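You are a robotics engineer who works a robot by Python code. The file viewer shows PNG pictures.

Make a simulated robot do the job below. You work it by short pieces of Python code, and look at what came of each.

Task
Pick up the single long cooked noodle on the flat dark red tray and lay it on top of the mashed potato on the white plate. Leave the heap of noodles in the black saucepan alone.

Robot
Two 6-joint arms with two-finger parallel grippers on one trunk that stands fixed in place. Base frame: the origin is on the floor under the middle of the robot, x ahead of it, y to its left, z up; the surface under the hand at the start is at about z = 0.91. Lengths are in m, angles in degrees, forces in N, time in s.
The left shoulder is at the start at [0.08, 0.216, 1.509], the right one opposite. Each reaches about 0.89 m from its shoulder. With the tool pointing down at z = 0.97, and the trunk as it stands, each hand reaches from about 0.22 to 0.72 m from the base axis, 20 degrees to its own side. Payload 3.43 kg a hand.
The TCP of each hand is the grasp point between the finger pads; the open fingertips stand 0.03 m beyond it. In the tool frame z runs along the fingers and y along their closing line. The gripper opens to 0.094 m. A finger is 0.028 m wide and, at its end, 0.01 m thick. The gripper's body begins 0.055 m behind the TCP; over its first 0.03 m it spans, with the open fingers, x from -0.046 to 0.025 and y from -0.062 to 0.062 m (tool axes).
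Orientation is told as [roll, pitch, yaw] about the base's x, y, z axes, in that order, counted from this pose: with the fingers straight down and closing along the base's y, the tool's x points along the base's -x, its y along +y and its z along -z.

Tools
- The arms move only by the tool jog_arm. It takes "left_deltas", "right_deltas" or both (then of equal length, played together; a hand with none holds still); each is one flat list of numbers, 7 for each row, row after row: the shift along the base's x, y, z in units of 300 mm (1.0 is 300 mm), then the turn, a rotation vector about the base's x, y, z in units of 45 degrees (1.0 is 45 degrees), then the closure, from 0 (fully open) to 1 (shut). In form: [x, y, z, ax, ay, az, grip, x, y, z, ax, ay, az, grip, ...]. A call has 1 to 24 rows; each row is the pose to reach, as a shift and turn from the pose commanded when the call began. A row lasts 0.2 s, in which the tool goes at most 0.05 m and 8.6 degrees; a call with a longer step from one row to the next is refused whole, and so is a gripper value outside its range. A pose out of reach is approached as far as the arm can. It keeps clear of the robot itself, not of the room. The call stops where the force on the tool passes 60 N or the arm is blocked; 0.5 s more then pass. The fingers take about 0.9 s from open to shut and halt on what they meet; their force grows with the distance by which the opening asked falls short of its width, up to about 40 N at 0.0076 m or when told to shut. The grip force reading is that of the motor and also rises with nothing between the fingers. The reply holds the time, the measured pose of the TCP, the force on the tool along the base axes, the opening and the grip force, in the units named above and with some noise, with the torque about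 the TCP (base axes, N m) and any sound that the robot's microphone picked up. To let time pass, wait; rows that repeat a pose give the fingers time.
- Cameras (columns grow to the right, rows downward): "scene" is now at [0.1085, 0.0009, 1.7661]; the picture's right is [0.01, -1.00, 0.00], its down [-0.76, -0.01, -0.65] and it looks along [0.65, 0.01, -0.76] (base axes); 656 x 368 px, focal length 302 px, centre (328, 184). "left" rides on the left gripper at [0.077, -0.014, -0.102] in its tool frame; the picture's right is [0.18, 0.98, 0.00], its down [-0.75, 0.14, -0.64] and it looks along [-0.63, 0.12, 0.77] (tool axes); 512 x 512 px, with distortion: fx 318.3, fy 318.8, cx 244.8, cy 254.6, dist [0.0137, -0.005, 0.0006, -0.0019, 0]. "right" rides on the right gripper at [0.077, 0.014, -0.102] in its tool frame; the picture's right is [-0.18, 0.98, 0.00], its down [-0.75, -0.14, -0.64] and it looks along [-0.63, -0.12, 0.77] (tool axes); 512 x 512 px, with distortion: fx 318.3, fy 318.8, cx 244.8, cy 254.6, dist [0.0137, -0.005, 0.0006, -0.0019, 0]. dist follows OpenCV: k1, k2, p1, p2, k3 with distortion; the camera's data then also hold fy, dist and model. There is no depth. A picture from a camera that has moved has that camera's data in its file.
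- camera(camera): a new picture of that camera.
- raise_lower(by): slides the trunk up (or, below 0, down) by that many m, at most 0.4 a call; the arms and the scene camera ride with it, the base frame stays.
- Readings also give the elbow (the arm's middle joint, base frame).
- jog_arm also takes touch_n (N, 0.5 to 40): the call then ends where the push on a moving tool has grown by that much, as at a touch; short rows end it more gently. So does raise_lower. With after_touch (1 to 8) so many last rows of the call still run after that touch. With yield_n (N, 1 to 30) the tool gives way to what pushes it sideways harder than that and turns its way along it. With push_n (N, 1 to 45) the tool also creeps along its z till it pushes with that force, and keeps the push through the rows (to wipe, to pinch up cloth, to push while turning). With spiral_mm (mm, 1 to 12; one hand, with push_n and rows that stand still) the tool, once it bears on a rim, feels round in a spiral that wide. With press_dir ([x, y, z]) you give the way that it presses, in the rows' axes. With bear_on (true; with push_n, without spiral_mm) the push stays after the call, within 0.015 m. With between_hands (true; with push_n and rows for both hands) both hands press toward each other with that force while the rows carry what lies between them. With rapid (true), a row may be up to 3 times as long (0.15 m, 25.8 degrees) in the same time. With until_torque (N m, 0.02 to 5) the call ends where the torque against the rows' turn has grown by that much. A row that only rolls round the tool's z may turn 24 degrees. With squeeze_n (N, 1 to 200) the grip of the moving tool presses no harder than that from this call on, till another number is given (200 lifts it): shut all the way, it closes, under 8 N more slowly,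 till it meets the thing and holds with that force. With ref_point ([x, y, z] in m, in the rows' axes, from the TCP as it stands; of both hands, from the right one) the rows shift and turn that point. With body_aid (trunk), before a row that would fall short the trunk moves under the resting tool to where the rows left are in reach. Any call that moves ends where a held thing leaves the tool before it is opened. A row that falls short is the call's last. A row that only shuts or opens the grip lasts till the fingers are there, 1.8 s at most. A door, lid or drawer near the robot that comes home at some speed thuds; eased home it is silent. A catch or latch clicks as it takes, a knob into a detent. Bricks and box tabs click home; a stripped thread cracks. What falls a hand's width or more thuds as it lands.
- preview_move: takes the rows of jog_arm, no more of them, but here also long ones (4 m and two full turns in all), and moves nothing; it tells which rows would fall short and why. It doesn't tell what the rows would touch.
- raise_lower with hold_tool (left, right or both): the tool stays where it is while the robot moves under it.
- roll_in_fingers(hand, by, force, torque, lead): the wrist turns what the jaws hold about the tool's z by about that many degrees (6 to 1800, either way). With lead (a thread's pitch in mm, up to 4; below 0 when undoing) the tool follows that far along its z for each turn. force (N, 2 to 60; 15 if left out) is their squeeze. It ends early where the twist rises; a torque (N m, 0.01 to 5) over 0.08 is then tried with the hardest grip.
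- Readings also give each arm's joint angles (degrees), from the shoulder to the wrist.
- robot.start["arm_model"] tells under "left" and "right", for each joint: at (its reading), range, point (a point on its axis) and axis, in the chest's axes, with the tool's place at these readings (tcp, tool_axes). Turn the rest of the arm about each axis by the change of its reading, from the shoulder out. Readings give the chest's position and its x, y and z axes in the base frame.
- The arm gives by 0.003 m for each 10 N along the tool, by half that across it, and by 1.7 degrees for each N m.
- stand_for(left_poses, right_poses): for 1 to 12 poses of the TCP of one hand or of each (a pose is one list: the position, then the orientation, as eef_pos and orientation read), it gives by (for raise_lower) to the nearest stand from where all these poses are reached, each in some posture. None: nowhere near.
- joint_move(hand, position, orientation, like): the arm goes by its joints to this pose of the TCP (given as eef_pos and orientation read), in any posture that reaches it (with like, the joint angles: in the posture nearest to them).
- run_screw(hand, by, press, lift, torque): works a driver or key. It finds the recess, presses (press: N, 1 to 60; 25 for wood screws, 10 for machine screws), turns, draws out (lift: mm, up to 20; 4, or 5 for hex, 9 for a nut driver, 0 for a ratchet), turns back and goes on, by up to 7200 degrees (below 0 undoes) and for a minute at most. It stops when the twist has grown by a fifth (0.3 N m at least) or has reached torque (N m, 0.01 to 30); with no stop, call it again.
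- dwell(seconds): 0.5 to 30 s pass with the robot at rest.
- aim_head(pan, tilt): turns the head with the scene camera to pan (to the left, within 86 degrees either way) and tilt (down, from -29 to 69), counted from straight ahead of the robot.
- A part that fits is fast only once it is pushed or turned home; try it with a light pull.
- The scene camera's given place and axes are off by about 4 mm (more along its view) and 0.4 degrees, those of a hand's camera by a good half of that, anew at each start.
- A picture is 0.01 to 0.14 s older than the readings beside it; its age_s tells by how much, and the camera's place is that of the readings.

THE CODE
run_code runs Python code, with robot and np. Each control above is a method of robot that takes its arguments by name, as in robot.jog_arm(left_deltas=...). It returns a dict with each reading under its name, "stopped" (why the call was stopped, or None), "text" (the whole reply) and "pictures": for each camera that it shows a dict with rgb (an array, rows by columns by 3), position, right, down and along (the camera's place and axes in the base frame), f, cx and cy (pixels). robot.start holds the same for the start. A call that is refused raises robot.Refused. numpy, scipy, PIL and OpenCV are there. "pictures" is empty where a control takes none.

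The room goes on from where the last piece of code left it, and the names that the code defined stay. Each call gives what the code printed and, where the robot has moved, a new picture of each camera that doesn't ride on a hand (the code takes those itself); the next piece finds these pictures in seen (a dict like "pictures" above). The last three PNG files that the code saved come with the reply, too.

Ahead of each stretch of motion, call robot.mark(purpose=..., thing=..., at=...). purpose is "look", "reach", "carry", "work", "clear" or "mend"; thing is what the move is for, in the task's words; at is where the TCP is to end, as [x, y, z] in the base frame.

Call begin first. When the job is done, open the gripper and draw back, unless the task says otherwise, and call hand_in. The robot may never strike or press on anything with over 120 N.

Request:
begin()

```text
The code runs in /workdir/runs/start0.
clock: 0.0
left_eef_pos: [0.5727, 0.2818, 1.0908]
left_orientation: [0.0, 0.0, 0.0]
left_wrist_force: [0.2, -0.3, -0.3]
left_ft_torque: [0.01, 0.02, 0.01]
left_grip_width: 0.0941
left_grasp_force: 0.1
left_joint angles: [7.7, 26.0, 0.0, 88.3, 0.0, -114.2, -7.7]
left_elbow: [0.2698, 0.2413, 1.199]
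right_eef_pos: [0.62, -0.1545, 1.1201]
right_orientation: [0.0, 0.0, 0.0]
right_wrist_force: [0.3, -0.5, 0.6]
right_ft_torque: [0.03, 0.02, -0.01]
right_grip_width: 0.0941
right_grasp_force: 0.0
right_joint angles: [-6.5, 34.7, 0.0, 79.0, 0.0, -113.7, 6.4]
right_elbow: [0.3155, -0.1896, 1.2341]
trunk travel left (down, up): [-0.84, 0.0]
chest position: [0.0011, 0.0007, 1.5077]
chest axes: [[1.0, 0.0002, -0.0003], [-0.0002, 1.0, 0.0], [0.0003, 0.0, 1.0]]
head pan, tilt: [0.7, 49.7]
at 0 s; pictures: scene
```

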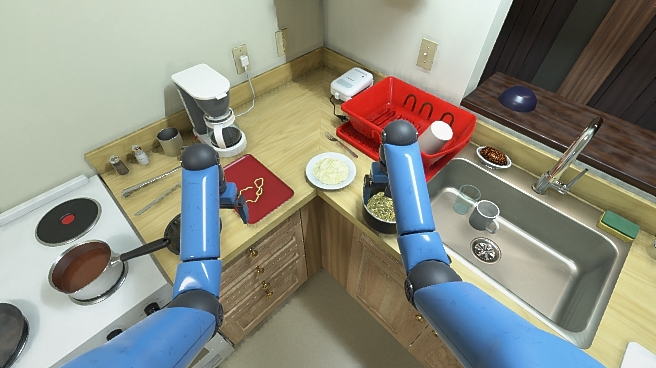

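```python
from PIL import Image
import cv2
print(robot.start.keys())
P={}
for c in ['scene','left','right']:
    r=robot.camera(camera=c)
    p=r['pictures'][c]; P[c]=p
    print(c,{k:v for k,v in p.items() if k!='rgb'})
im=Image.fromarray(P['scene']['rgb']).crop((190,120,410,250)).resize((1320,780),Image.BICUBIC); im.save('s.png')
Image.fromarray(P['left']['rgb']).resize((1024,1024),Image.BICUBIC).save('l.png')
Image.fromarray(P['right']['rgb']).resize((1024,1024),Image.BICUBIC).save('r.png')
print(robot.start['arm_model'])
```

```text
dict_keys(['stopped', 'text', 'clock', 'left_eef_pos', 'left_orientation', 'left_wrist_force', 'left_ft_torque', 'left_grip_width', 'left_grasp_force', 'left_joint angles', 'left_elbow', 'right_eef_pos', 'right_orientation', 'right_wrist_force', 'right_ft_torque', 'right_grip_width', 'right_grasp_force', 'right_joint angles', 'right_elbow', 'trunk travel left (down, up)', 'chest position', 'chest axes', 'head pan, tilt', 'pictures', 'arm_model'])
scene {'position': array([1.0850e-01, 9.0000e-04, 1.7661e+00]), 'right': array([ 0.0116, -0.9999,  0.    ]), 'down': array([-0.7633, -0.0089, -0.646 ]), 'along': array([ 0.646 ,  0.0075, -0.7633]), 'f': 301.8, 'cx': 328.0, 'cy': 184.0, 'age_s': 0.056}
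left {'position': array([0.496 , 0.2659, 1.1915]), 'right': array([-1.859e-01,  9.825e-01,  2.000e-04]), 'down': array([0.7538, 0.1425, 0.6414]), 'along': array([ 0.6302,  0.1194, -0.7672]), 'f': 318.3, 'cx': 244.8, 'cy': 254.6, 'fy': 318.8, 'dist': array([ 0.0137, -0.005 ,  0.0006, -0.0019,  0.    ]), 'model': 'radial', 'age_s': 0.038}
right {'position': array([ 0.5432, -0.1397,  1.2234]), 'right': array([ 0.1828,  0.9832, -0.    ]), 'down': array([ 0.7546, -0.1403,  0.6411]), 'along': array([ 0.6302, -0.1171, -0.7675]), 'f': 318.3, 'cx': 244.8, 'cy': 254.6, 'fy': 318.8, 'dist': array([ 0.0137, -0.005 ,  0.0006, -0.0019,  0.    ]), 'model': 'radial', 'age_s': 0.036}
{'left': {'at': [7.67, 25.97, 0.0, 88.28, 0.0, -114.24, -7.65], 'range': [[-107.0, 107.0], [-66.0, 124.0], [0.0, 0.0], [2.0, 147.0], [-164.0, 164.0], [-115.0, 115.0], [-172.0, 172.0]], 'point': [[0.0795, 0.2156, 0.1021], [0.0796, 0.2156, 0.0002], [0.1268, 0.2219, -0.0975], [0.2699, 0.2412, -0.3094], [0.3768, 0.2556, -0.3013], [0.5719, 0.2818, -0.2126], [0.5719, 0.2819, -0.2826]], 'axis': [[-0.0003, 0.0, 1.0], [0.1334, -0.9911, 0.0], [0.0, 0.0, 0.0], [0.1334, -0.9911, 0.0], [-0.9035, -0.1216, -0.4109], [0.1334, -0.9911, 0.0], [-0.0003, -0.0001, 1.0]], 'slides': [False, False, False, False, False, False, False], 'tcp': [0.572, 0.2819, -0.4176], 'tool_axes': [[-1.0, -0.0002, -0.0003], [-0.0002, 1.0, 0.0001], [0.0003, 0.0001, -1.0]]}, 'right': {'at': [-6.46, 34.68, 0.0, 78.99, -0.01, -113.67, 6.45], 'range': [[-107.0, 107.0], [-66.0, 124.0], [0.0, 0.0], [2.0, 147.0], [-164.0, 164.0], [-115.0, 115.0], [-172.0, 172.0]], 'point': [[0.0795, -0.2157, 0.1021], [0.0796, -0.2157, 0.0002], [0.1411, -0.2087, -0.0892], [0.3148, -0.189, -0.2767], [0.422, -0.1769, -0.2698], [0.6185, -0.1546, -0.183], [0.6185, -0.1546, -0.253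]], 'axis': [[0.0003, 0.0, -1.0], [0.1126, -0.9936, 0.0], [0.0, 0.0, 0.0], [0.1126, -0.9936, 0.0], [0.9099, 0.1031, 0.4017], [0.1125, -0.9936, 0.0001], [0.0002, -0.0001, -1.0]], 'slides': [False, False, False, False, False, False, False], 'tcp': [0.6186, -0.1546, -0.388], 'tool_axes': [[-1.0, -0.0002, -0.0002], [-0.0002, 1.0, -0.0001], [0.0002, -0.0001, -1.0]]}}
at 0 s; pictures: s.png, l.png, r.png
```

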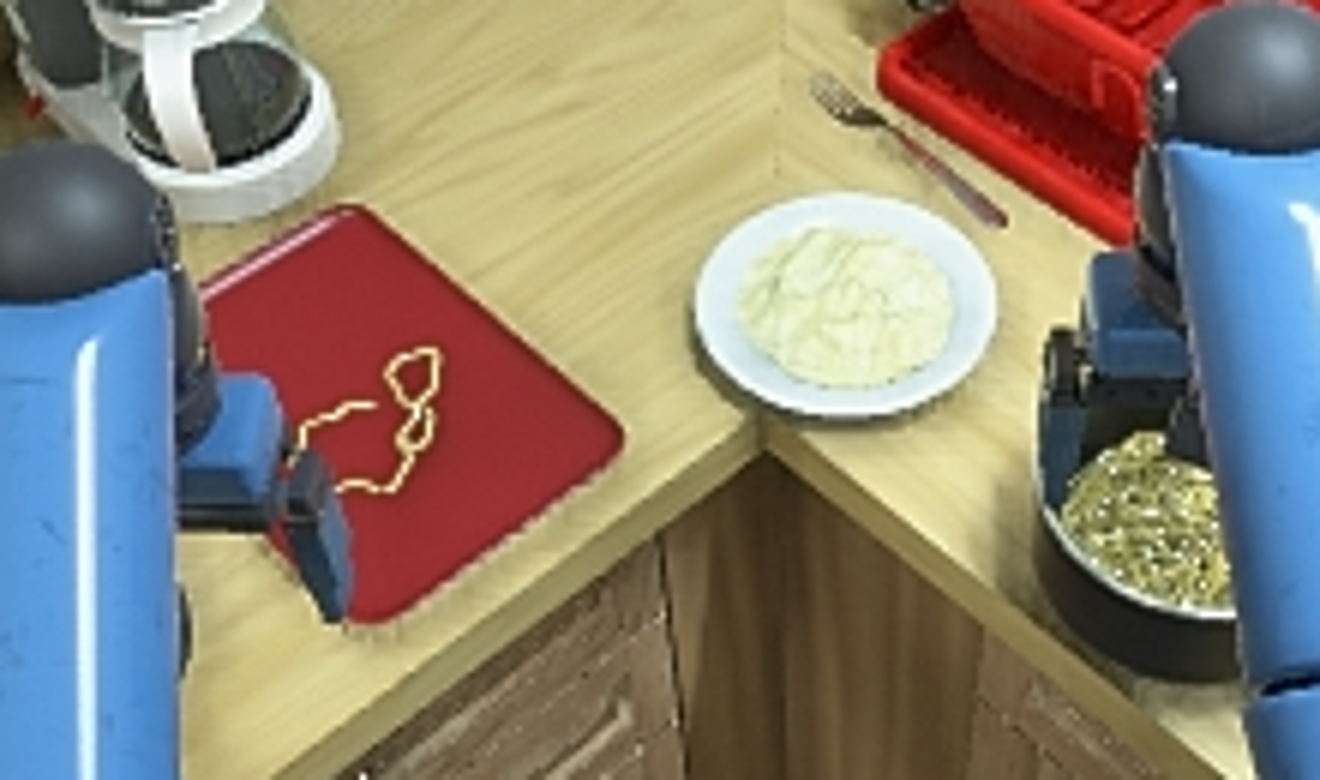

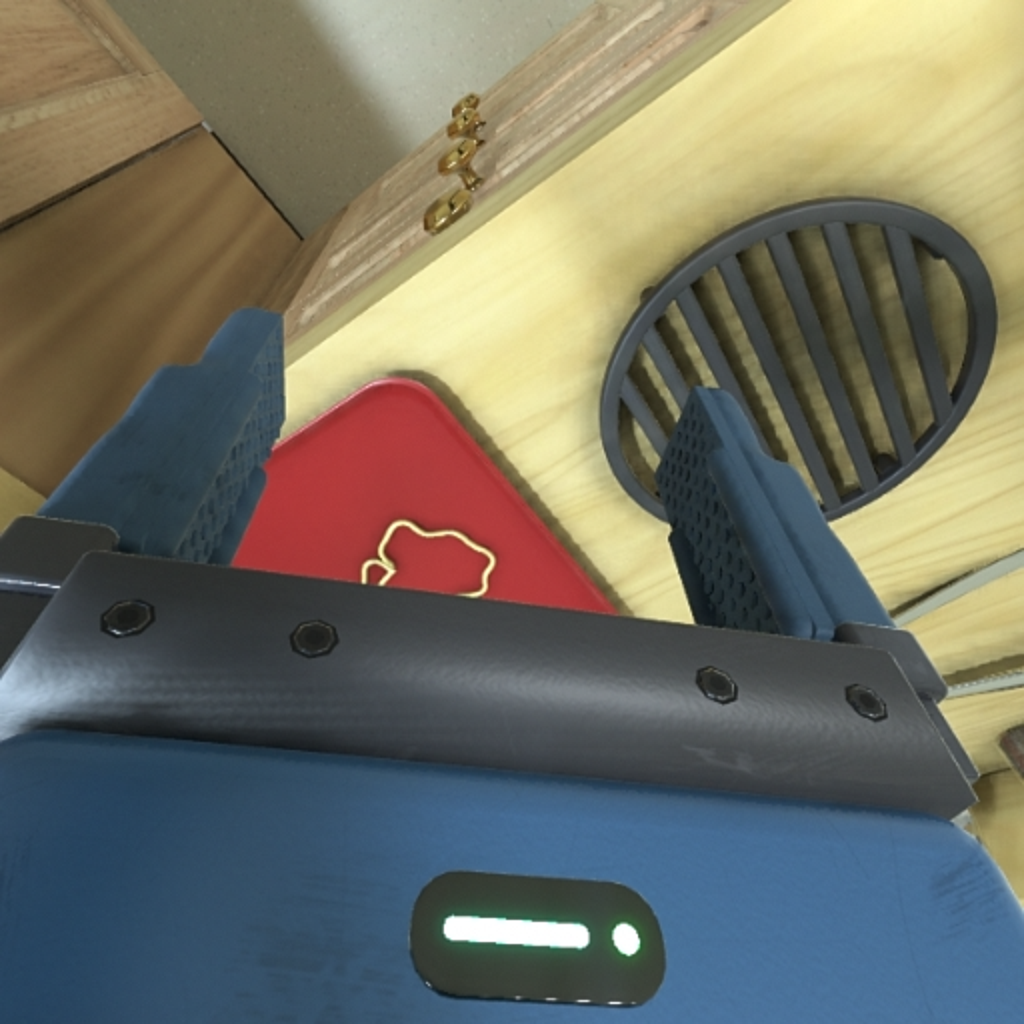

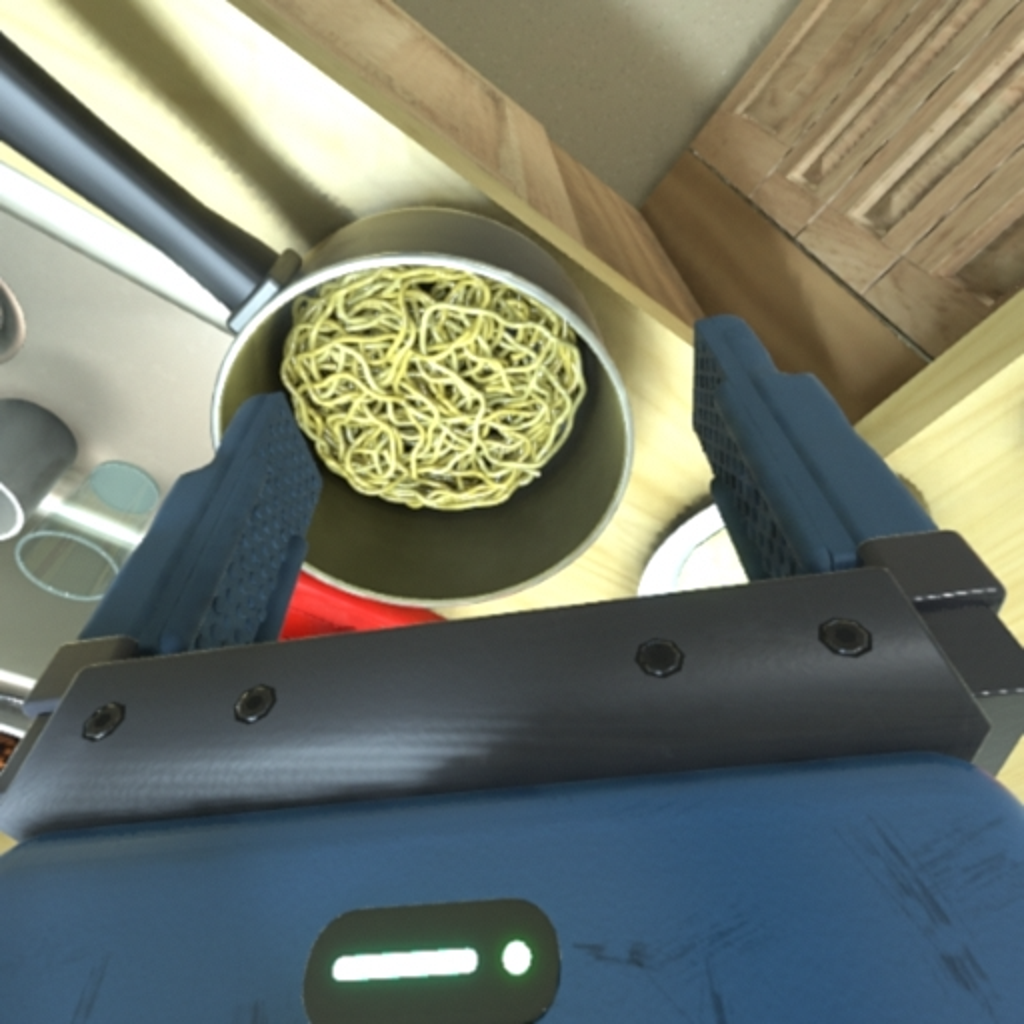

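```python
def KD(p):
    K=np.array([[p['f'],0,p['cx']],[0,p.get('fy',p['f']),p['cy']],[0,0,1.]])
    return K,np.array(p.get('dist',np.zeros(5)),float)
def Rm(p): return np.array([p['right'],p['down'],p['along']],float)
def ray(p,u,v):
    K,D=KD(p)
    n=cv2.undistortPoints(np.array([[[u,v]]],float),K,D)[0,0]
    d=Rm(p).T@np.array([n[0],n[1],1.]); return d/np.linalg.norm(d)
def onz(p,u,v,z):
    d=ray(p,u,v); o=np.array(p['position']); return o+d*(z-o[2])/d[2]
def proj(p,X):
    X=np.atleast_2d(X).astype(float); K,D=KD(p)
    C=(X-np.array(p['position']))@Rm(p).T
    x=C[:,0]/C[:,2]; y=C[:,1]/C[:,2]; r2=x*x+y*y
    k1,k2,p1,p2,k3=D
    f=1+k1*r2+k2*r2**2+k3*r2**3
    xd=x*f+2*p1*x*y+p2*(r2+2*x*x); yd=y*f+p1*(r2+2*y*y)+2*p2*x*y
    uv=np.stack([K[0,0]*xd+K[0,2],K[1,1]*yd+K[1,2]],1)
    uv[(C[:,2]<=0)|(r2>3)]=-1e4
    return uv
def tri(obs):
    A=np.zeros((3,3));b=np.zeros(3)
    for p,u,v in obs:
        d=ray(p,u,v);M=np.eye(3)-np.outer(d,d);A+=M;b+=M@np.array(p['position'])
    X=np.linalg.solve(A,b)
    return X,[np.linalg.norm(np.cross(X-np.array(p['position']),ray(p,u,v))) for p,u,v in obs]
def ortho(p,x0,x1,y0,y1,z,res=0.0004,grid=0.02,rgb=None):
    xs=np.arange(x1,x0,-res); ys=np.arange(y1,y0,-res)
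    Y,X=np.meshgrid(ys,xs)
    uv=proj(p,np.stack([X.ravel(),Y.ravel(),np.full(X.size,z)],1)).reshape(X.shape+(2,)).astype(np.float32)
    im=cv2.remap(np.ascontiguousarray(p['rgb'] if rgb is None else rgb),uv[...,0],uv[...,1],cv2.INTER_CUBIC)
    if grid:
        ov=im.copy()
        for x in np.arange(np.ceil(x0/grid)*grid,x1,grid):
            r=int(round((x1-x)/res)); cv2.line(ov,(0,r),(im.shape[1],r),(0,255,255),1); cv2.putText(im,'%.2f'%x,(2,r-2),0,0.4,(0,0,255),1);cv2.putText(ov,'%.2f'%x,(2,r-2),0,0.4,(0,0,255),1)
        for y in np.arange(np.ceil(y0/grid)*grid,y1,grid):
            c=int(round((y1-y)/res)); cv2.line(ov,(c,0),(c,im.shape[0]),(0,255,255),1); cv2.putText(im,'%.2f'%y,(c+2,12),0,0.4,(0,0,255),1);cv2.putText(ov,'%.2f'%y,(c+2,12),0,0.4,(0,0,255),1)
        im=cv2.addWeighted(im,0.75,ov,0.25,0)
    return im
def avgpic(c,n=6):
    ps=[robot.camera(camera=c)['pictures'][c] for _ in range(n)]
    p=dict(ps[-1]); p['rgb']=np.mean([q['rgb'].astype(float) for q in ps],0).round().astype(np.uint8)
    p['position']=np.mean([q['position'] for q in ps],0)
    return p
S0=avgpic('scene'); L0=avgpic('left'); R0=avgpic('right')
a=ortho(S0,0.5,0.9,0.08,0.46,0.915,0.0005); b=ortho(L0,0.5,0.9,0.08,0.46,0.915,0.0005)
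Image.fromarray(np.hstack([a,b])).save('o.png')
a=ortho(S0,0.7,1.05,-0.18,0.16,0.93,0.0005); b=ortho(R0,0.7,1.05,-0.18,0.16,0.93,0.0005)
Image.fromarray(np.hstack([a,b])).save('o2.png')
print(tri([(S0,190+395/6-.5,120+490/6-.5),(L0,398/2-.5,523/2-.5)]))
```

```text
(array([0.73436789, 0.25940675, 0.92747375]), [np.float64(0.0023950669607568005), np.float64(0.0023950669607564106)])
at 0 s; pictures: o.png, o2.png
```

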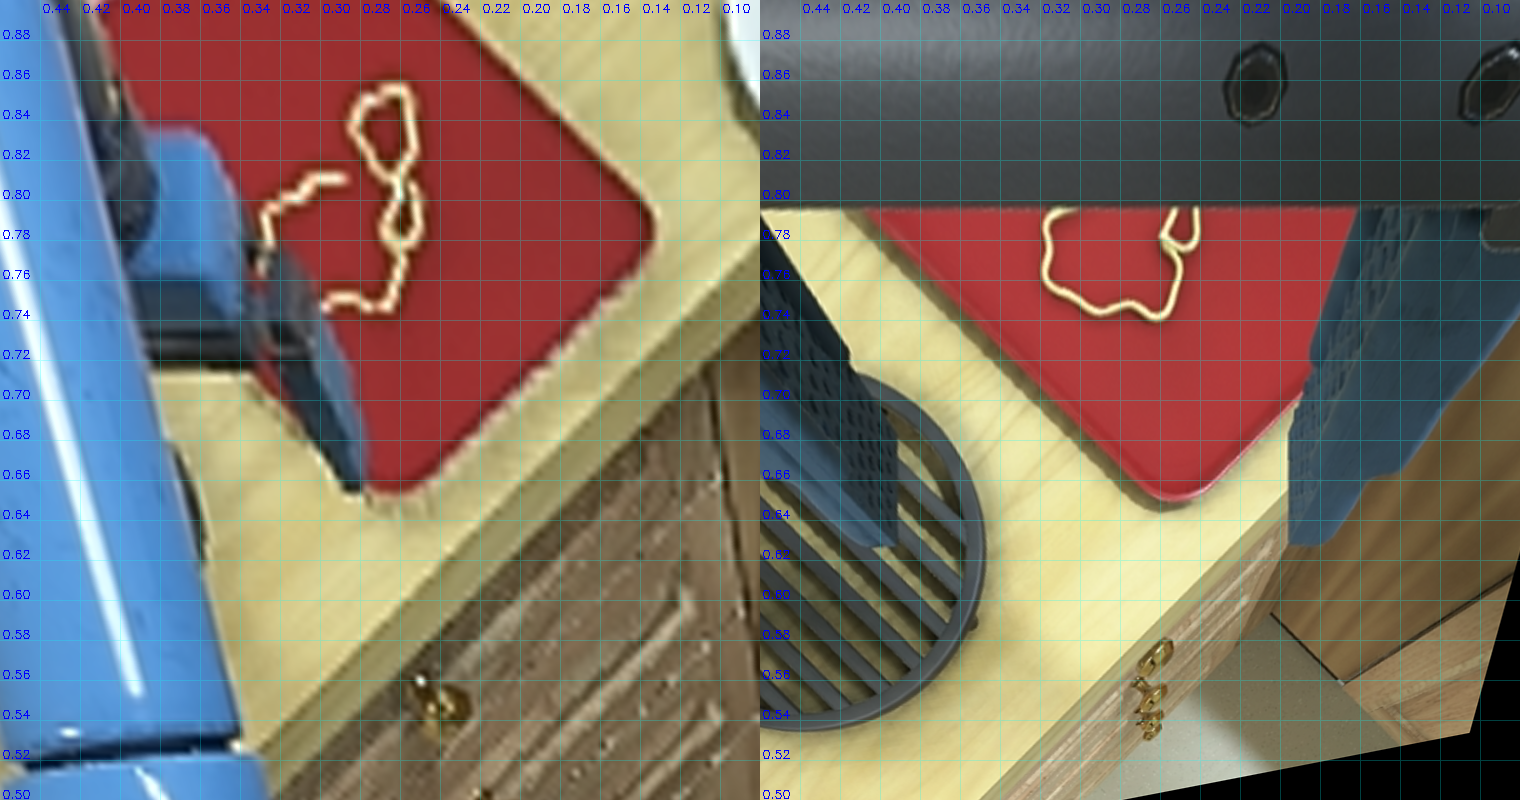

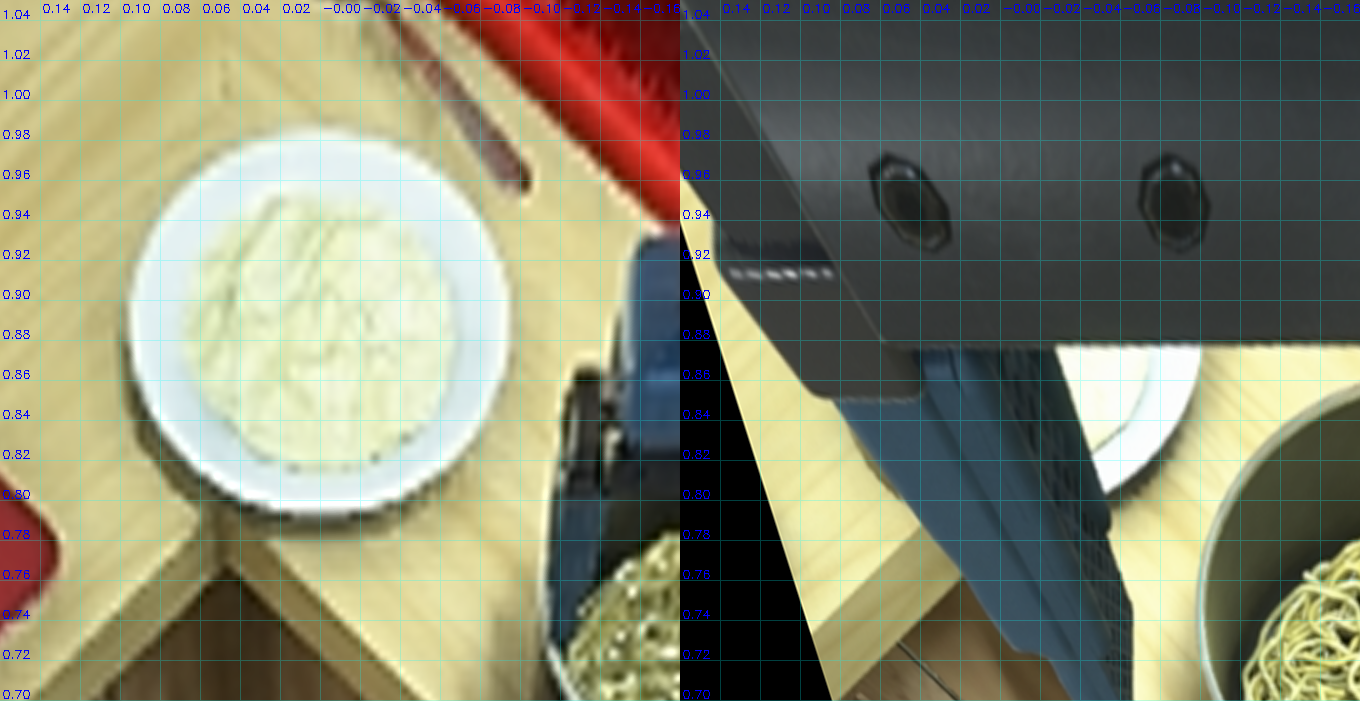

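```python
from scipy.spatial.transform import Rotation as Rot
from scipy.optimize import least_squares
R_0=np.diag([-1.,1,-1])
def Rtool(o): return Rot.from_euler('xyz',o,degrees=True).as_matrix()@R_0
# finger outline on pad plane
tcp=np.array(robot.start['left_eef_pos'])
ims=[]
for sy in (0.047,-0.047):
    xs=np.arange(-0.04,0.04,0.0002); zs=np.arange(0.04,-0.045,-0.0002)
    X,Z=np.meshgrid(xs,zs)
    pts=np.stack([X.ravel(),np.full(X.size,sy),Z.ravel()],1)+tcp
    uv=proj(L0,pts).reshape(X.shape+(2,)).astype(np.float32)
    im=cv2.remap(L0['rgb'],uv[...,0],uv[...,1],cv2.INTER_CUBIC)
    im=(255*(im/255.)**0.6).astype(np.uint8)
    for k in range(0,430,50):
        cv2.line(im,(k,0),(k,500),(255,255,0) if k==200 else (120,120,120),1); cv2.line(im,(0,k),(500,k),(255,255,0) if k==200 else (120,120,120),1)
    ims.append(im)
Image.fromarray(np.hstack(ims)).save('f.png')
AM=robot.start['arm_model']
def fk(hand,q):
    m=AM[hand]; R=np.eye(3); t=np.zeros(3); pts=[]
    for i in range(7):
        a=np.array(m['axis'][i]); p=np.array(m['point'][i]); pts.append(R@p+t)
        if np.linalg.norm(a)<.5: continue
        Ri=Rot.from_rotvec(a/np.linalg.norm(a)*np.radians(q[i]-m['at'][i])).as_matrix()
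        t=R@(p-Ri@p)+t; R=R@Ri
    return R@np.array(m['tcp'])+t,R@np.array(m['tool_axes']).T,pts
def ik(hand,pos,o,cz,q0=None):
    m=AM[hand]; idx=[0,1,3,4,5,6]; c=np.array([0.001,0.0007,cz]); Rt=Rtool(o)
    q0=np.array(m['at'] if q0 is None else q0,float)
    def full(x): q=np.zeros(7); q[idx]=x; return q
    def f(x):
        p,R,_=fk(hand,full(x)); return np.r_[(p+c-pos),0.2*Rot.from_matrix(R@Rt.T).as_rotvec()]
    rg=np.array(m['range'])[idx]
    s=least_squares(f,np.clip(q0[idx],rg[:,0]+.01,rg[:,1]-.01),bounds=(rg[:,0],rg[:,1]),xtol=1e-12,ftol=1e-12,gtol=1e-14)
    q=full(s.x); return q.round(1),round(float(np.linalg.norm(s.fun)),4),(fk(hand,q)[2][3]+c).round(3)
def tip2tcp(tip,o): return np.array(tip)-0.03*Rtool(o)[:,2]
for cz in (1.508,1.35,1.23,1.208):
    print('cz',cz)
    print(' pre',ik('left',[0.745,0.257,1.03],[0,-20,-12],cz))
    print(' right',ik('right',[0.62,-0.17,1.13],[0,-45,20],cz))
    if cz<1.3:
        for t in (0,3,5,8): print(' grasp',t,ik('left',tip2tcp([0.757,0.253,0.914],[0,-t,-15]),[0,-t,-15],cz))
        for tip,t in (([0.888,0,1.19],55),([0.918,-.008,1.19],60),([0.918,-.008,1.08],57),([0.888,0,0.965],50),([0.86,0.008,0.965],45),([0.78,0.25,1.17],35)):
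            print(' ',tip,t,ik('left',tip2tcp(tip,[0,-t,-15]),[0,-t,-15],cz))
print(robot.stand_for(left_poses=[list(tip2tcp([0.757,0.253,0.914],[0,-5,-15]))+[0,-5,-15],list(tip2tcp([0.918,-.008,1.19],[0,-60,-15]))+[0,-60,-15],list(tip2tcp([0.888,0,0.965],[0,-52,-15]))+[0,-52,-15]])['text'])
Image.fromarray(S0['rgb']).resize((1640,920),Image.BICUBIC).save('s.png')
```

```text
cz 1.508
 pre (array([  5.3,  45.3,   0. ,  41. ,   6.3, -67.3, -18.8]), 0.0, array([0.363, 0.242, 1.28 ]))
 right (array([  0.7,  10.9,   0. , 106.9,  14.9, -75.2, -18.8]), 0.0, array([ 0.186, -0.216,  1.159]))
cz 1.35
 pre (array([  5.3,  47.4,   0. ,  65.7,   5.9, -93.9, -15.9]), 0.0, array([0.371, 0.243, 1.132]))
 right (array([   0.7,   25.3,    0. ,  119.1,   14.7, -100.9,  -12.1]), 0.0, array([ 0.269, -0.217,  1.038]))
cz 1.23
 pre (array([   5.3,   56.5,    0. ,   70.6,    6.1, -107.8,  -14.4]), 0.0, array([0.402, 0.246, 1.061]))
 right (array([   0.9,   40.5,    0. ,  120.5,   16.7, -115. ,   -7.4]), 0.0082, array([ 0.344, -0.219,  0.979]))
 grasp 0 (array([  3.1,  73.4,   0. ,  20.9,   0. , -94.3, -18.1]), 0.0, array([0.438, 0.236, 1.162]))
 grasp 3 (array([  3.4,  66.6,   0. ,  35.2,   1. , -98.9, -18.3]), 0.0, array([0.427, 0.237, 1.12 ]))
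 grasp 5 (array([   3.7,   63.7,    0. ,   41. ,    1.6, -100. ,  -18.3]), 0.0, array([0.421, 0.238, 1.103]))
 grasp 8 (array([   4. ,   60.3,    0. ,   47.9,    2.6, -100.6,  -18.3]), 0.0, array([0.413, 0.24 , 1.083]))
  [0.888, 0, 1.19] 55 (array([-15. ,  75.6,   0. ,  48.7,   0. , -69.3,   0. ]), 0.0, array([0.429, 0.123, 1.176]))
  [0.918, -0.008, 1.19] 60 (array([-15. ,  79.1,   0. ,  37.5,   0. , -56.6,  -0. ]), 0.0, array([0.431, 0.122, 1.198]))
  [0.918, -0.008, 1.08] 57 (array([-15. ,  71.4,   0. ,  35.6,   0. , -50.1,  -0. ]), 0.0, array([0.424, 0.124, 1.15 ]))
  [0.888, 0, 0.965] 50 (array([-15. ,  61.8,   0. ,  39.1,   0. , -51. ,  -0. ]), 0.0, array([0.406, 0.129, 1.092]))
  [0.86, 0.008, 0.965] 45 (array([-14.9,  58. ,   0. ,  49.8,   0. , -62.8,  -0. ]), 0.0, array([0.396, 0.132, 1.069]))
  [0.78, 0.25, 1.17] 35 (array([   6.9,   68.6,    0. ,   74. ,   13.1, -109.1,  -13.9]), 0.0, array([0.429, 0.258, 1.133]))
cz 1.208
 pre (array([   5.3,   58.6,    0. ,   70.5,    6.2, -109.8,  -14.2]), 0.0, array([0.408, 0.247, 1.051]))
 right (array([   1.1,   42.5,    0. ,  120.4,   17.5, -115. ,   -6.6]), 0.0161, array([ 0.353, -0.22 ,  0.966]))
 grasp 0 (array([  3.1,  73.3,   0. ,  25. ,   0. , -98.3, -18.1]), 0.0, array([0.438, 0.236, 1.139]))
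 grasp 3 (array([   3.4,   67.5,    0. ,   37.1,    1. , -101.8,  -18.2]), 0.0, array([0.429, 0.237, 1.104]))
 grasp 5 (array([   3.7,   64.9,    0. ,   42.6,    1.6, -102.7,  -18.2]), 0.0, array([0.424, 0.238, 1.088]))
 grasp 8 (array([   4. ,   61.6,    0. ,   49.2,    2.7, -103.2,  -18.2]), 0.0, array([0.416, 0.24 , 1.068]))
  [0.888, 0, 1.19] 55 (array([-15. ,  78.5,   0. ,  46.7,   0. , -70.2,   0. ]), 0.0, array([0.431, 0.122, 1.172]))
  [0.918, -0.008, 1.19] 60 (array([-15. ,  82.1,   0. ,  35.1,   0. , -57.2,  -0. ]), 0.0, array([0.432, 0.122, 1.195]))
  [0.918, -0.008, 1.08] 57 (array([-15. ,  73.2,   0. ,  35.9,   0. , -52.1,  -0. ]), 0.0, array([0.426, 0.124, 1.139]))
  [0.888, 0, 0.965] 50 (array([-15. ,  62.6,   0. ,  41.5,   0. , -54.1,   0. ]), 0.0, array([0.408, 0.129, 1.074]))
  [0.86, 0.008, 0.965] 45 (array([-14.9,  59.2,   0. ,  51.4,   0. , -65.5,  -0. ]), 0.0, array([0.4  , 0.131, 1.054]))
  [0.78, 0.25, 1.17] 35 (array([   6.9,   71.5,    0. ,   72.2,   13.2, -110.2,  -13.6]), 0.0, array([0.434, 0.259, 1.128]))
by: None
at 0 s; pictures: scene, f.png, s.png
```

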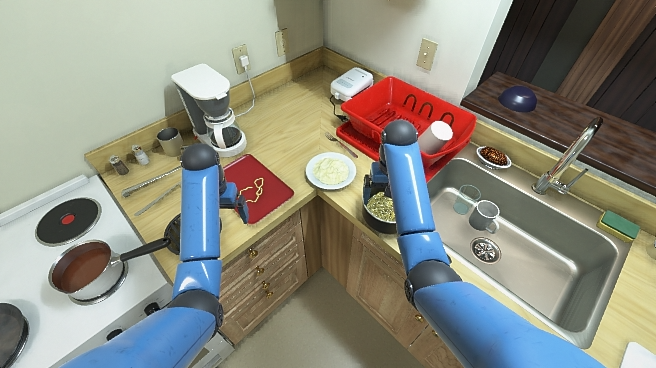

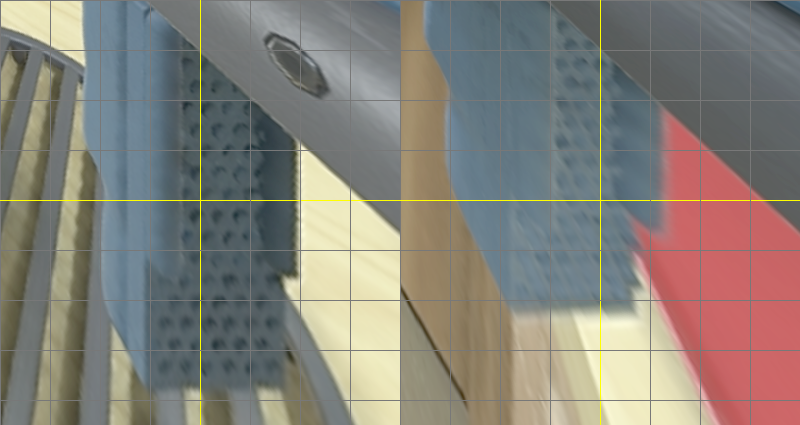

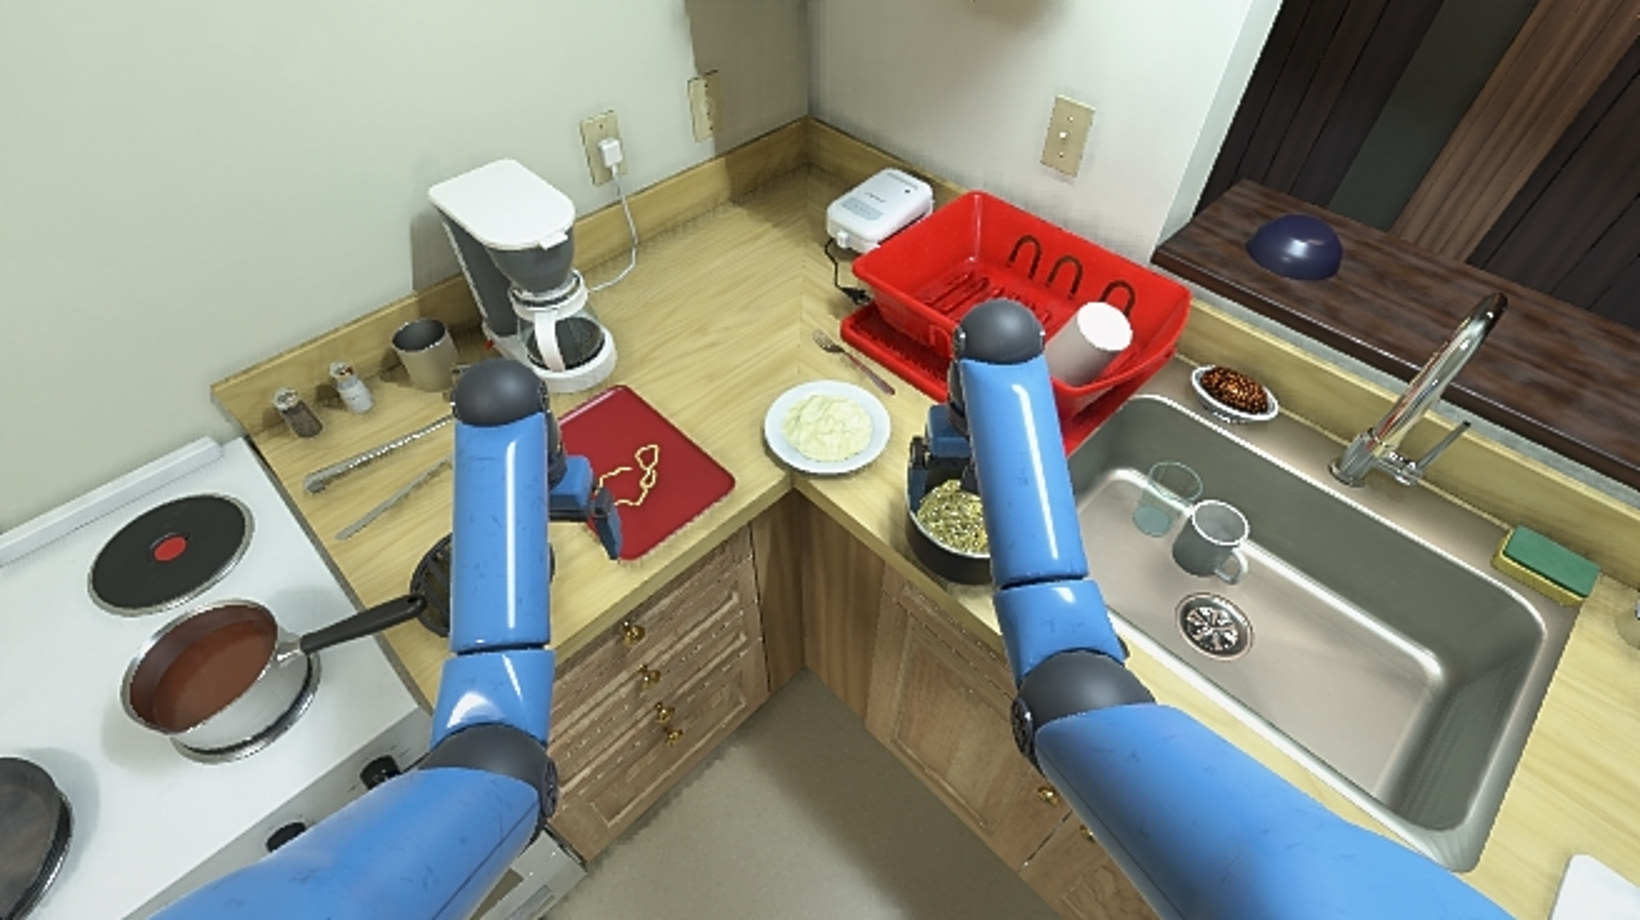

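```python
def pose(tip,o): return [float(v) for v in tip2tcp(tip,o)]+[float(v) for v in o]
for tip,t in (([0.757,0.253,0.914],0),([0.757,0.253,0.914],5),([0.757,0.253,0.914],10),([0.757,0.253,0.914],20),([0.757,0.253,0.914],30),([0.757,0.253,0.914],40),([0.888,0,1.19],55),([0.918,-.008,1.19],60),([0.918,-.008,1.08],57),([0.888,0,0.965],50),([0.888,0,0.965],60),([0.86,0.008,0.965],45),([0.86,0.008,0.98],55),([0.78,0.25,1.17],35)):
    print(tip,t,robot.stand_for(left_poses=[pose(tip,[0,-t,-15])])['text'])
```

```text
[0.757, 0.253, 0.914] 0 by: None
[0.757, 0.253, 0.914] 5 by: None
[0.757, 0.253, 0.914] 10 by: -0.3
[0.757, 0.253, 0.914] 20 by: -0.3
[0.757, 0.253, 0.914] 30 by: -0.4
[0.757, 0.253, 0.914] 40 by: -0.3
[0.888, 0, 1.19] 55 by: -0.1
[0.918, -0.008, 1.19] 60 by: None
[0.918, -0.008, 1.08] 57 by: None
[0.888, 0, 0.965] 50 by: None
[0.888, 0, 0.965] 60 by: -0.4
[0.86, 0.008, 0.965] 45 by: -0.3
[0.86, 0.008, 0.98] 55 by: -0.4
[0.78, 0.25, 1.17] 35 by: -0.1
at 0 s; pictures: scene
```

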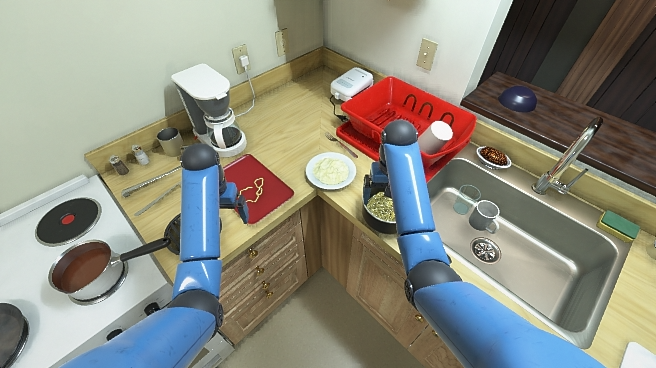

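```python
cmd={'left':(np.array(robot.start['left_eef_pos']),Rtool([0,0,0])),'right':(np.array(robot.start['right_eef_pos']),Rtool([0,0,0]))}
def row(hand,pos,R,g):
    p0,R0_=cmd[hand]
    return [float(v) for v in np.r_[(np.array(pos)-p0)/0.3,Rot.from_matrix(R@R0_.T).as_rotvec(degrees=True)/45,g]]
for x in (0.72,0.73,0.745,0.755,0.765,0.78):
    o=[0,-20,-12]
    r=robot.preview_move(left_deltas=row('left',[x,0.257,1.03],Rtool(o),0))
    print(x,ik('left',[x,0.257,1.03],o,1.508)[:2],r['text'])
for cz in (1.508,1.4,1.3,1.228,1.208):
    for pos,o in (([0.65,-0.16,1.14],[0,-45,15]),([0.66,-0.17,1.14],[0,-48,20]),([0.64,-0.17,1.14],[0,-52,22])):
        print(cz,pos,o,ik('right',pos,o,cz))
# saucepan rim & handle
print(onz(R0,0,40,1.0),onz(R0,130,145,1.0))
for z in (0.98,1.0,1.02):
    print(z,[onz(R0,u/2,v/2,z).round(3) for u,v in ((213,420),(632,440),(410,255),(440,603))], [onz(S0,190+u/6-.5,120+v/6-.5,z).round(3) for u,v in ((1036,490),(1200,618))])
```

```text
0.72 (array([  5.5,  38.5,   0. ,  53.6,   6.2, -73.1, -18.3]), 0.0) every row is in reach
0.73 (array([  5.4,  41. ,   0. ,  49.1,   6.2, -71.1, -18.5]), 0.0) every row is in reach
0.745 (array([  5.3,  45.3,   0. ,  41. ,   6.3, -67.3, -18.8]), 0.0) every row is in reach
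0.755 (array([  5.2,  48.9,   0. ,  34. ,   6.5, -64. , -19.1]), 0.0) every row is in reach
0.765 (array([  5.1,  54.3,   0. ,  23.2,   6.8, -58.6, -19.7]), 0.0) every row is in reach
0.78 (array([  5. ,  59.6,   0. ,  12.5,   7.1, -51.7, -20.3]), 0.0085) left hand would fall short: row 1 (row 1: the arm is stretched; short by 0.018 m and 2.0 degrees; the last pose is in reach with the trunk moved by -0.05 m; with body_aid the robot looks for a place from which the rows are in reach)
1.508 [0.65, -0.16, 1.14] [0, -45, 15] (array([ -2.3,  15.4,   0. , 102.6,   9.3, -73.9, -11.6]), 0.0, array([ 0.212, -0.21 ,  1.169]))
1.508 [0.66, -0.17, 1.14] [0, -48, 20] (array([  0.9,  15.9,   0. , 100.3,  16.3, -70.9, -19.8]), 0.0, array([ 0.216, -0.217,  1.17 ]))
1.508 [0.64, -0.17, 1.14] [0, -52, 22] (array([  2.2,  11.4,   0. , 104.5,  20.4, -67.9, -23.4]), 0.0, array([ 0.189, -0.219,  1.16 ]))
1.4 [0.65, -0.16, 1.14] [0, -45, 15] (array([ -2.3,  23.9,   0. , 111.6,   8.9, -91.3,  -8.8]), 0.0, array([ 0.261, -0.208,  1.084]))
1.4 [0.66, -0.17, 1.14] [0, -48, 20] (array([  0.9,  24. ,   0. , 109.7,  15.4, -87.8, -15. ]), 0.0, array([ 0.262, -0.218,  1.084]))
1.4 [0.64, -0.17, 1.14] [0, -52, 22] (array([  2.2,  19.6,   0. , 114.6,  18.9, -85.1, -17.1]), 0.0, array([ 0.237, -0.221,  1.071]))
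1.3 [0.65, -0.16, 1.14] [0, -45, 15] (array([  -2.3,   35.6,    0. ,  114.9,    9.3, -105.9,   -6.5]), 0.0, array([ 0.321, -0.205,  1.027]))
1.3 [0.66, -0.17, 1.14] [0, -48, 20] (array([   0.9,   35.2,    0. ,  113.4,   15.8, -102.1,  -11. ]), 0.0, array([ 0.32 , -0.219,  1.025]))
1.3 [0.64, -0.17, 1.14] [0, -52, 22] (array([   2.2,   31.2,    0. ,  118.9,   19.1, -100.1,  -12. ]), 0.0, array([ 0.3  , -0.223,  1.009]))
1.228 [0.65, -0.16, 1.14] [0, -45, 15] (array([  -2.3,   45.4,    0. ,  114.1,    9.8, -114.9,   -4.8]), 0.0, array([ 0.365, -0.203,  1.   ]))
1.228 [0.66, -0.17, 1.14] [0, -48, 20] (array([   0.9,   44.8,    0. ,  112.9,   16.5, -110.9,   -8.3]), 0.0, array([ 0.362, -0.22 ,  0.997]))
1.228 [0.64, -0.17, 1.14] [0, -52, 22] (array([   2.2,   41.3,    0. ,  118.8,   20. , -109.5,   -8.5]), 0.0, array([ 0.347, -0.225,  0.98 ]))
1.208 [0.65, -0.16, 1.14] [0, -45, 15] (array([  -2.2,   47.3,    0. ,  113.9,   10.2, -115. ,   -4.5]), 0.0067, array([ 0.372, -0.204,  0.99 ]))
1.208 [0.66, -0.17, 1.14] [0, -48, 20] (array([   0.9,   47.6,    0. ,  112.3,   16.8, -113. ,   -7.6]), 0.0, array([ 0.373, -0.22 ,  0.991]))
1.208 [0.64, -0.17, 1.14] [0, -52, 22] (array([   2.2,   44.2,    0. ,  118.3,   20.3, -111.8,   -7.6]), 0.0, array([ 0.36 , -0.226,  0.974]))
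[ 0.54105197 -0.28362342  1.        ] [ 0.61248076 -0.23515288  1.        ]
0.98 [array([ 0.67 , -0.288,  0.98 ]), array([ 0.715, -0.105,  0.98 ]), array([ 0.616, -0.183,  0.98 ]), array([ 0.806, -0.217,  0.98 ])] [array([ 0.702, -0.103,  0.98 ]), array([ 0.621, -0.183,  0.98 ])]
1.0 [array([ 0.659, -0.276,  1.   ]), array([ 0.7  , -0.108,  1.   ]), array([ 0.61, -0.18,  1.  ]), array([ 0.784, -0.211,  1.   ])] [array([ 0.687, -0.101,  1.   ]), array([ 0.608, -0.178,  1.   ])]
1.02 [array([ 0.649, -0.264,  1.02 ]), array([ 0.686, -0.111,  1.02 ]), array([ 0.604, -0.176,  1.02 ]), array([ 0.763, -0.204,  1.02 ])] [array([ 0.672, -0.098,  1.02 ]), array([ 0.595, -0.173,  1.02 ])]
at 0 s; pictures: scene
```

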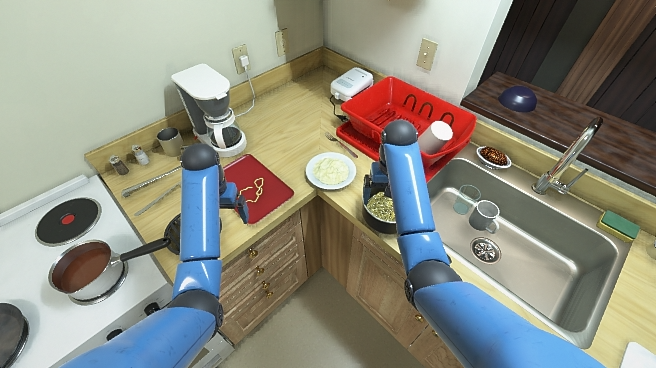

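```python
from scipy.spatial.transform import Slerp
grip={'left':0.,'right':0.}
def line(hand,pos,o,g,n,ease=True):
    p0,Ra=cmd[hand]; Rb=Rtool(o); sl=Slerp([0,1],Rot.from_matrix([Ra,Rb])); rows=[]
    for i in range(1,n+1):
        s=i/n
        if ease: s=0.5*s+0.5*(3*s*s-2*s**3)
        s=min(1,s)
        rows+=row(hand,p0+(np.array(pos)-p0)*s,sl(s).as_matrix(),grip[hand]+(g-grip[hand])*s)
    return rows
def show(r,h='left'):
    print('stopped',r['stopped'],'t',r['clock'],{k:r[h+'_'+k] for k in ('eef_pos','orientation','wrist_force','ft_torque','grip_width','grasp_force','joint angles')},r['chest position'])
RP,RO=[0.605,-0.14,1.135],[0,-58,24]
LP,LO=[0.74,0.257,1.03],[0,-20,-12]
ok=True
for cz in (1.508,1.4,1.3,1.228):
    a=ik('right',RP,RO,cz); b=ik('left',LP,LO,cz); print(a,b); ok&=(a[1]<1e-3 and b[1]<1e-3 and abs(a[0][5])<113.5)
lr=line('left',LP,LO,0.6,10); rr=line('right',RP,RO,0,10)
t=robot.preview_move(left_deltas=lr,right_deltas=rr)['text']; print(t)
if ok and 'every row' in t:
    robot.mark(purpose='reach',thing='single long cooked noodle on the dark red tray',at=LP)
    r=robot.jog_arm(left_deltas=lr,right_deltas=rr); show(r); show(r,'right')
    cmd['left']=(np.array(LP),Rtool(LO)); cmd['right']=(np.array(RP),Rtool(RO)); grip['left']=0.6
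    L1=avgpic('left'); R1=avgpic('right'); S1=avgpic('scene')
    Image.fromarray(L1['rgb']).resize((1024,1024),Image.BICUBIC).save('l.png')
    Image.fromarray(R1['rgb']).resize((1024,1024),Image.BICUBIC).rotate(180).save('r.png')
    Image.fromarray(np.hstack([ortho(L1,0.71,0.88,0.2,0.35,0.915,0.0002,0.01),ortho(L0,0.71,0.88,0.2,0.35,0.915,0.0002,0.01)])).save('o.png')
```

```text
(array([ -0.7,   3.7,   0. , 110.2,  22.8, -60.1, -24.7]), 0.0, array([ 0.141, -0.214,  1.149])) (array([  5.3,  43.8,   0. ,  43.9,   6.3, -68.7, -18.6]), 0.0, array([0.357, 0.242, 1.272]))
(array([ -0.7,  11.6,   0. , 121.7,  20.1, -78.3, -17.1]), 0.0, array([ 0.19 , -0.214,  1.053])) (array([  5.3,  44.1,   0. ,  62.8,   5.9, -87.8, -16.6]), 0.0, array([0.358, 0.242, 1.166]))
(array([ -0.7,  23.7,   0. , 127.4,  19.7, -95. , -11.1]), 0.0, array([ 0.26 , -0.213,  0.983])) (array([   5.3,   49.7,    0. ,   70.6,    6. , -101.1,  -15.2]), 0.0, array([0.38 , 0.244, 1.094]))
(array([  -0.7,   34.6,    0. ,  128.2,   20.5, -106. ,   -7. ]), 0.0, array([ 0.317, -0.212,  0.951])) (array([   5.3,   55.9,    0. ,   72.3,    6.2, -108.9,  -14.3]), 0.0, array([0.4  , 0.246, 1.056]))
every row is in reach
stopped None t 2.5 {'eef_pos': [0.7421, 0.2573, 1.0301], 'orientation': [0.0, -20.0, -11.9], 'wrist_force': [-1.3, 1.8, -0.2], 'ft_torque': [0.02, 0.02, -0.01], 'grip_width': 0.038, 'grasp_force': 0.1, 'joint angles': [5.4, 43.9, 0.0, 43.8, 6.2, -68.6, -18.6]} [0.001, 0.0007, 1.5077]
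stopped None t 2.5 {'eef_pos': [0.6044, -0.1407, 1.1364], 'orientation': [0.2, -58.1, 23.7], 'wrist_force': [0.7, -0.8, 0.7], 'ft_torque': [0.03, -0.01, 0.01], 'grip_width': 0.0941, 'grasp_force': 0.1, 'joint angles': [-0.8, 3.5, 0.0, 110.3, 22.7, -59.9, -24.5]} [0.001, 0.0007, 1.5077]
at 3 s; pictures: scene, l.png, r.png, o.png
```

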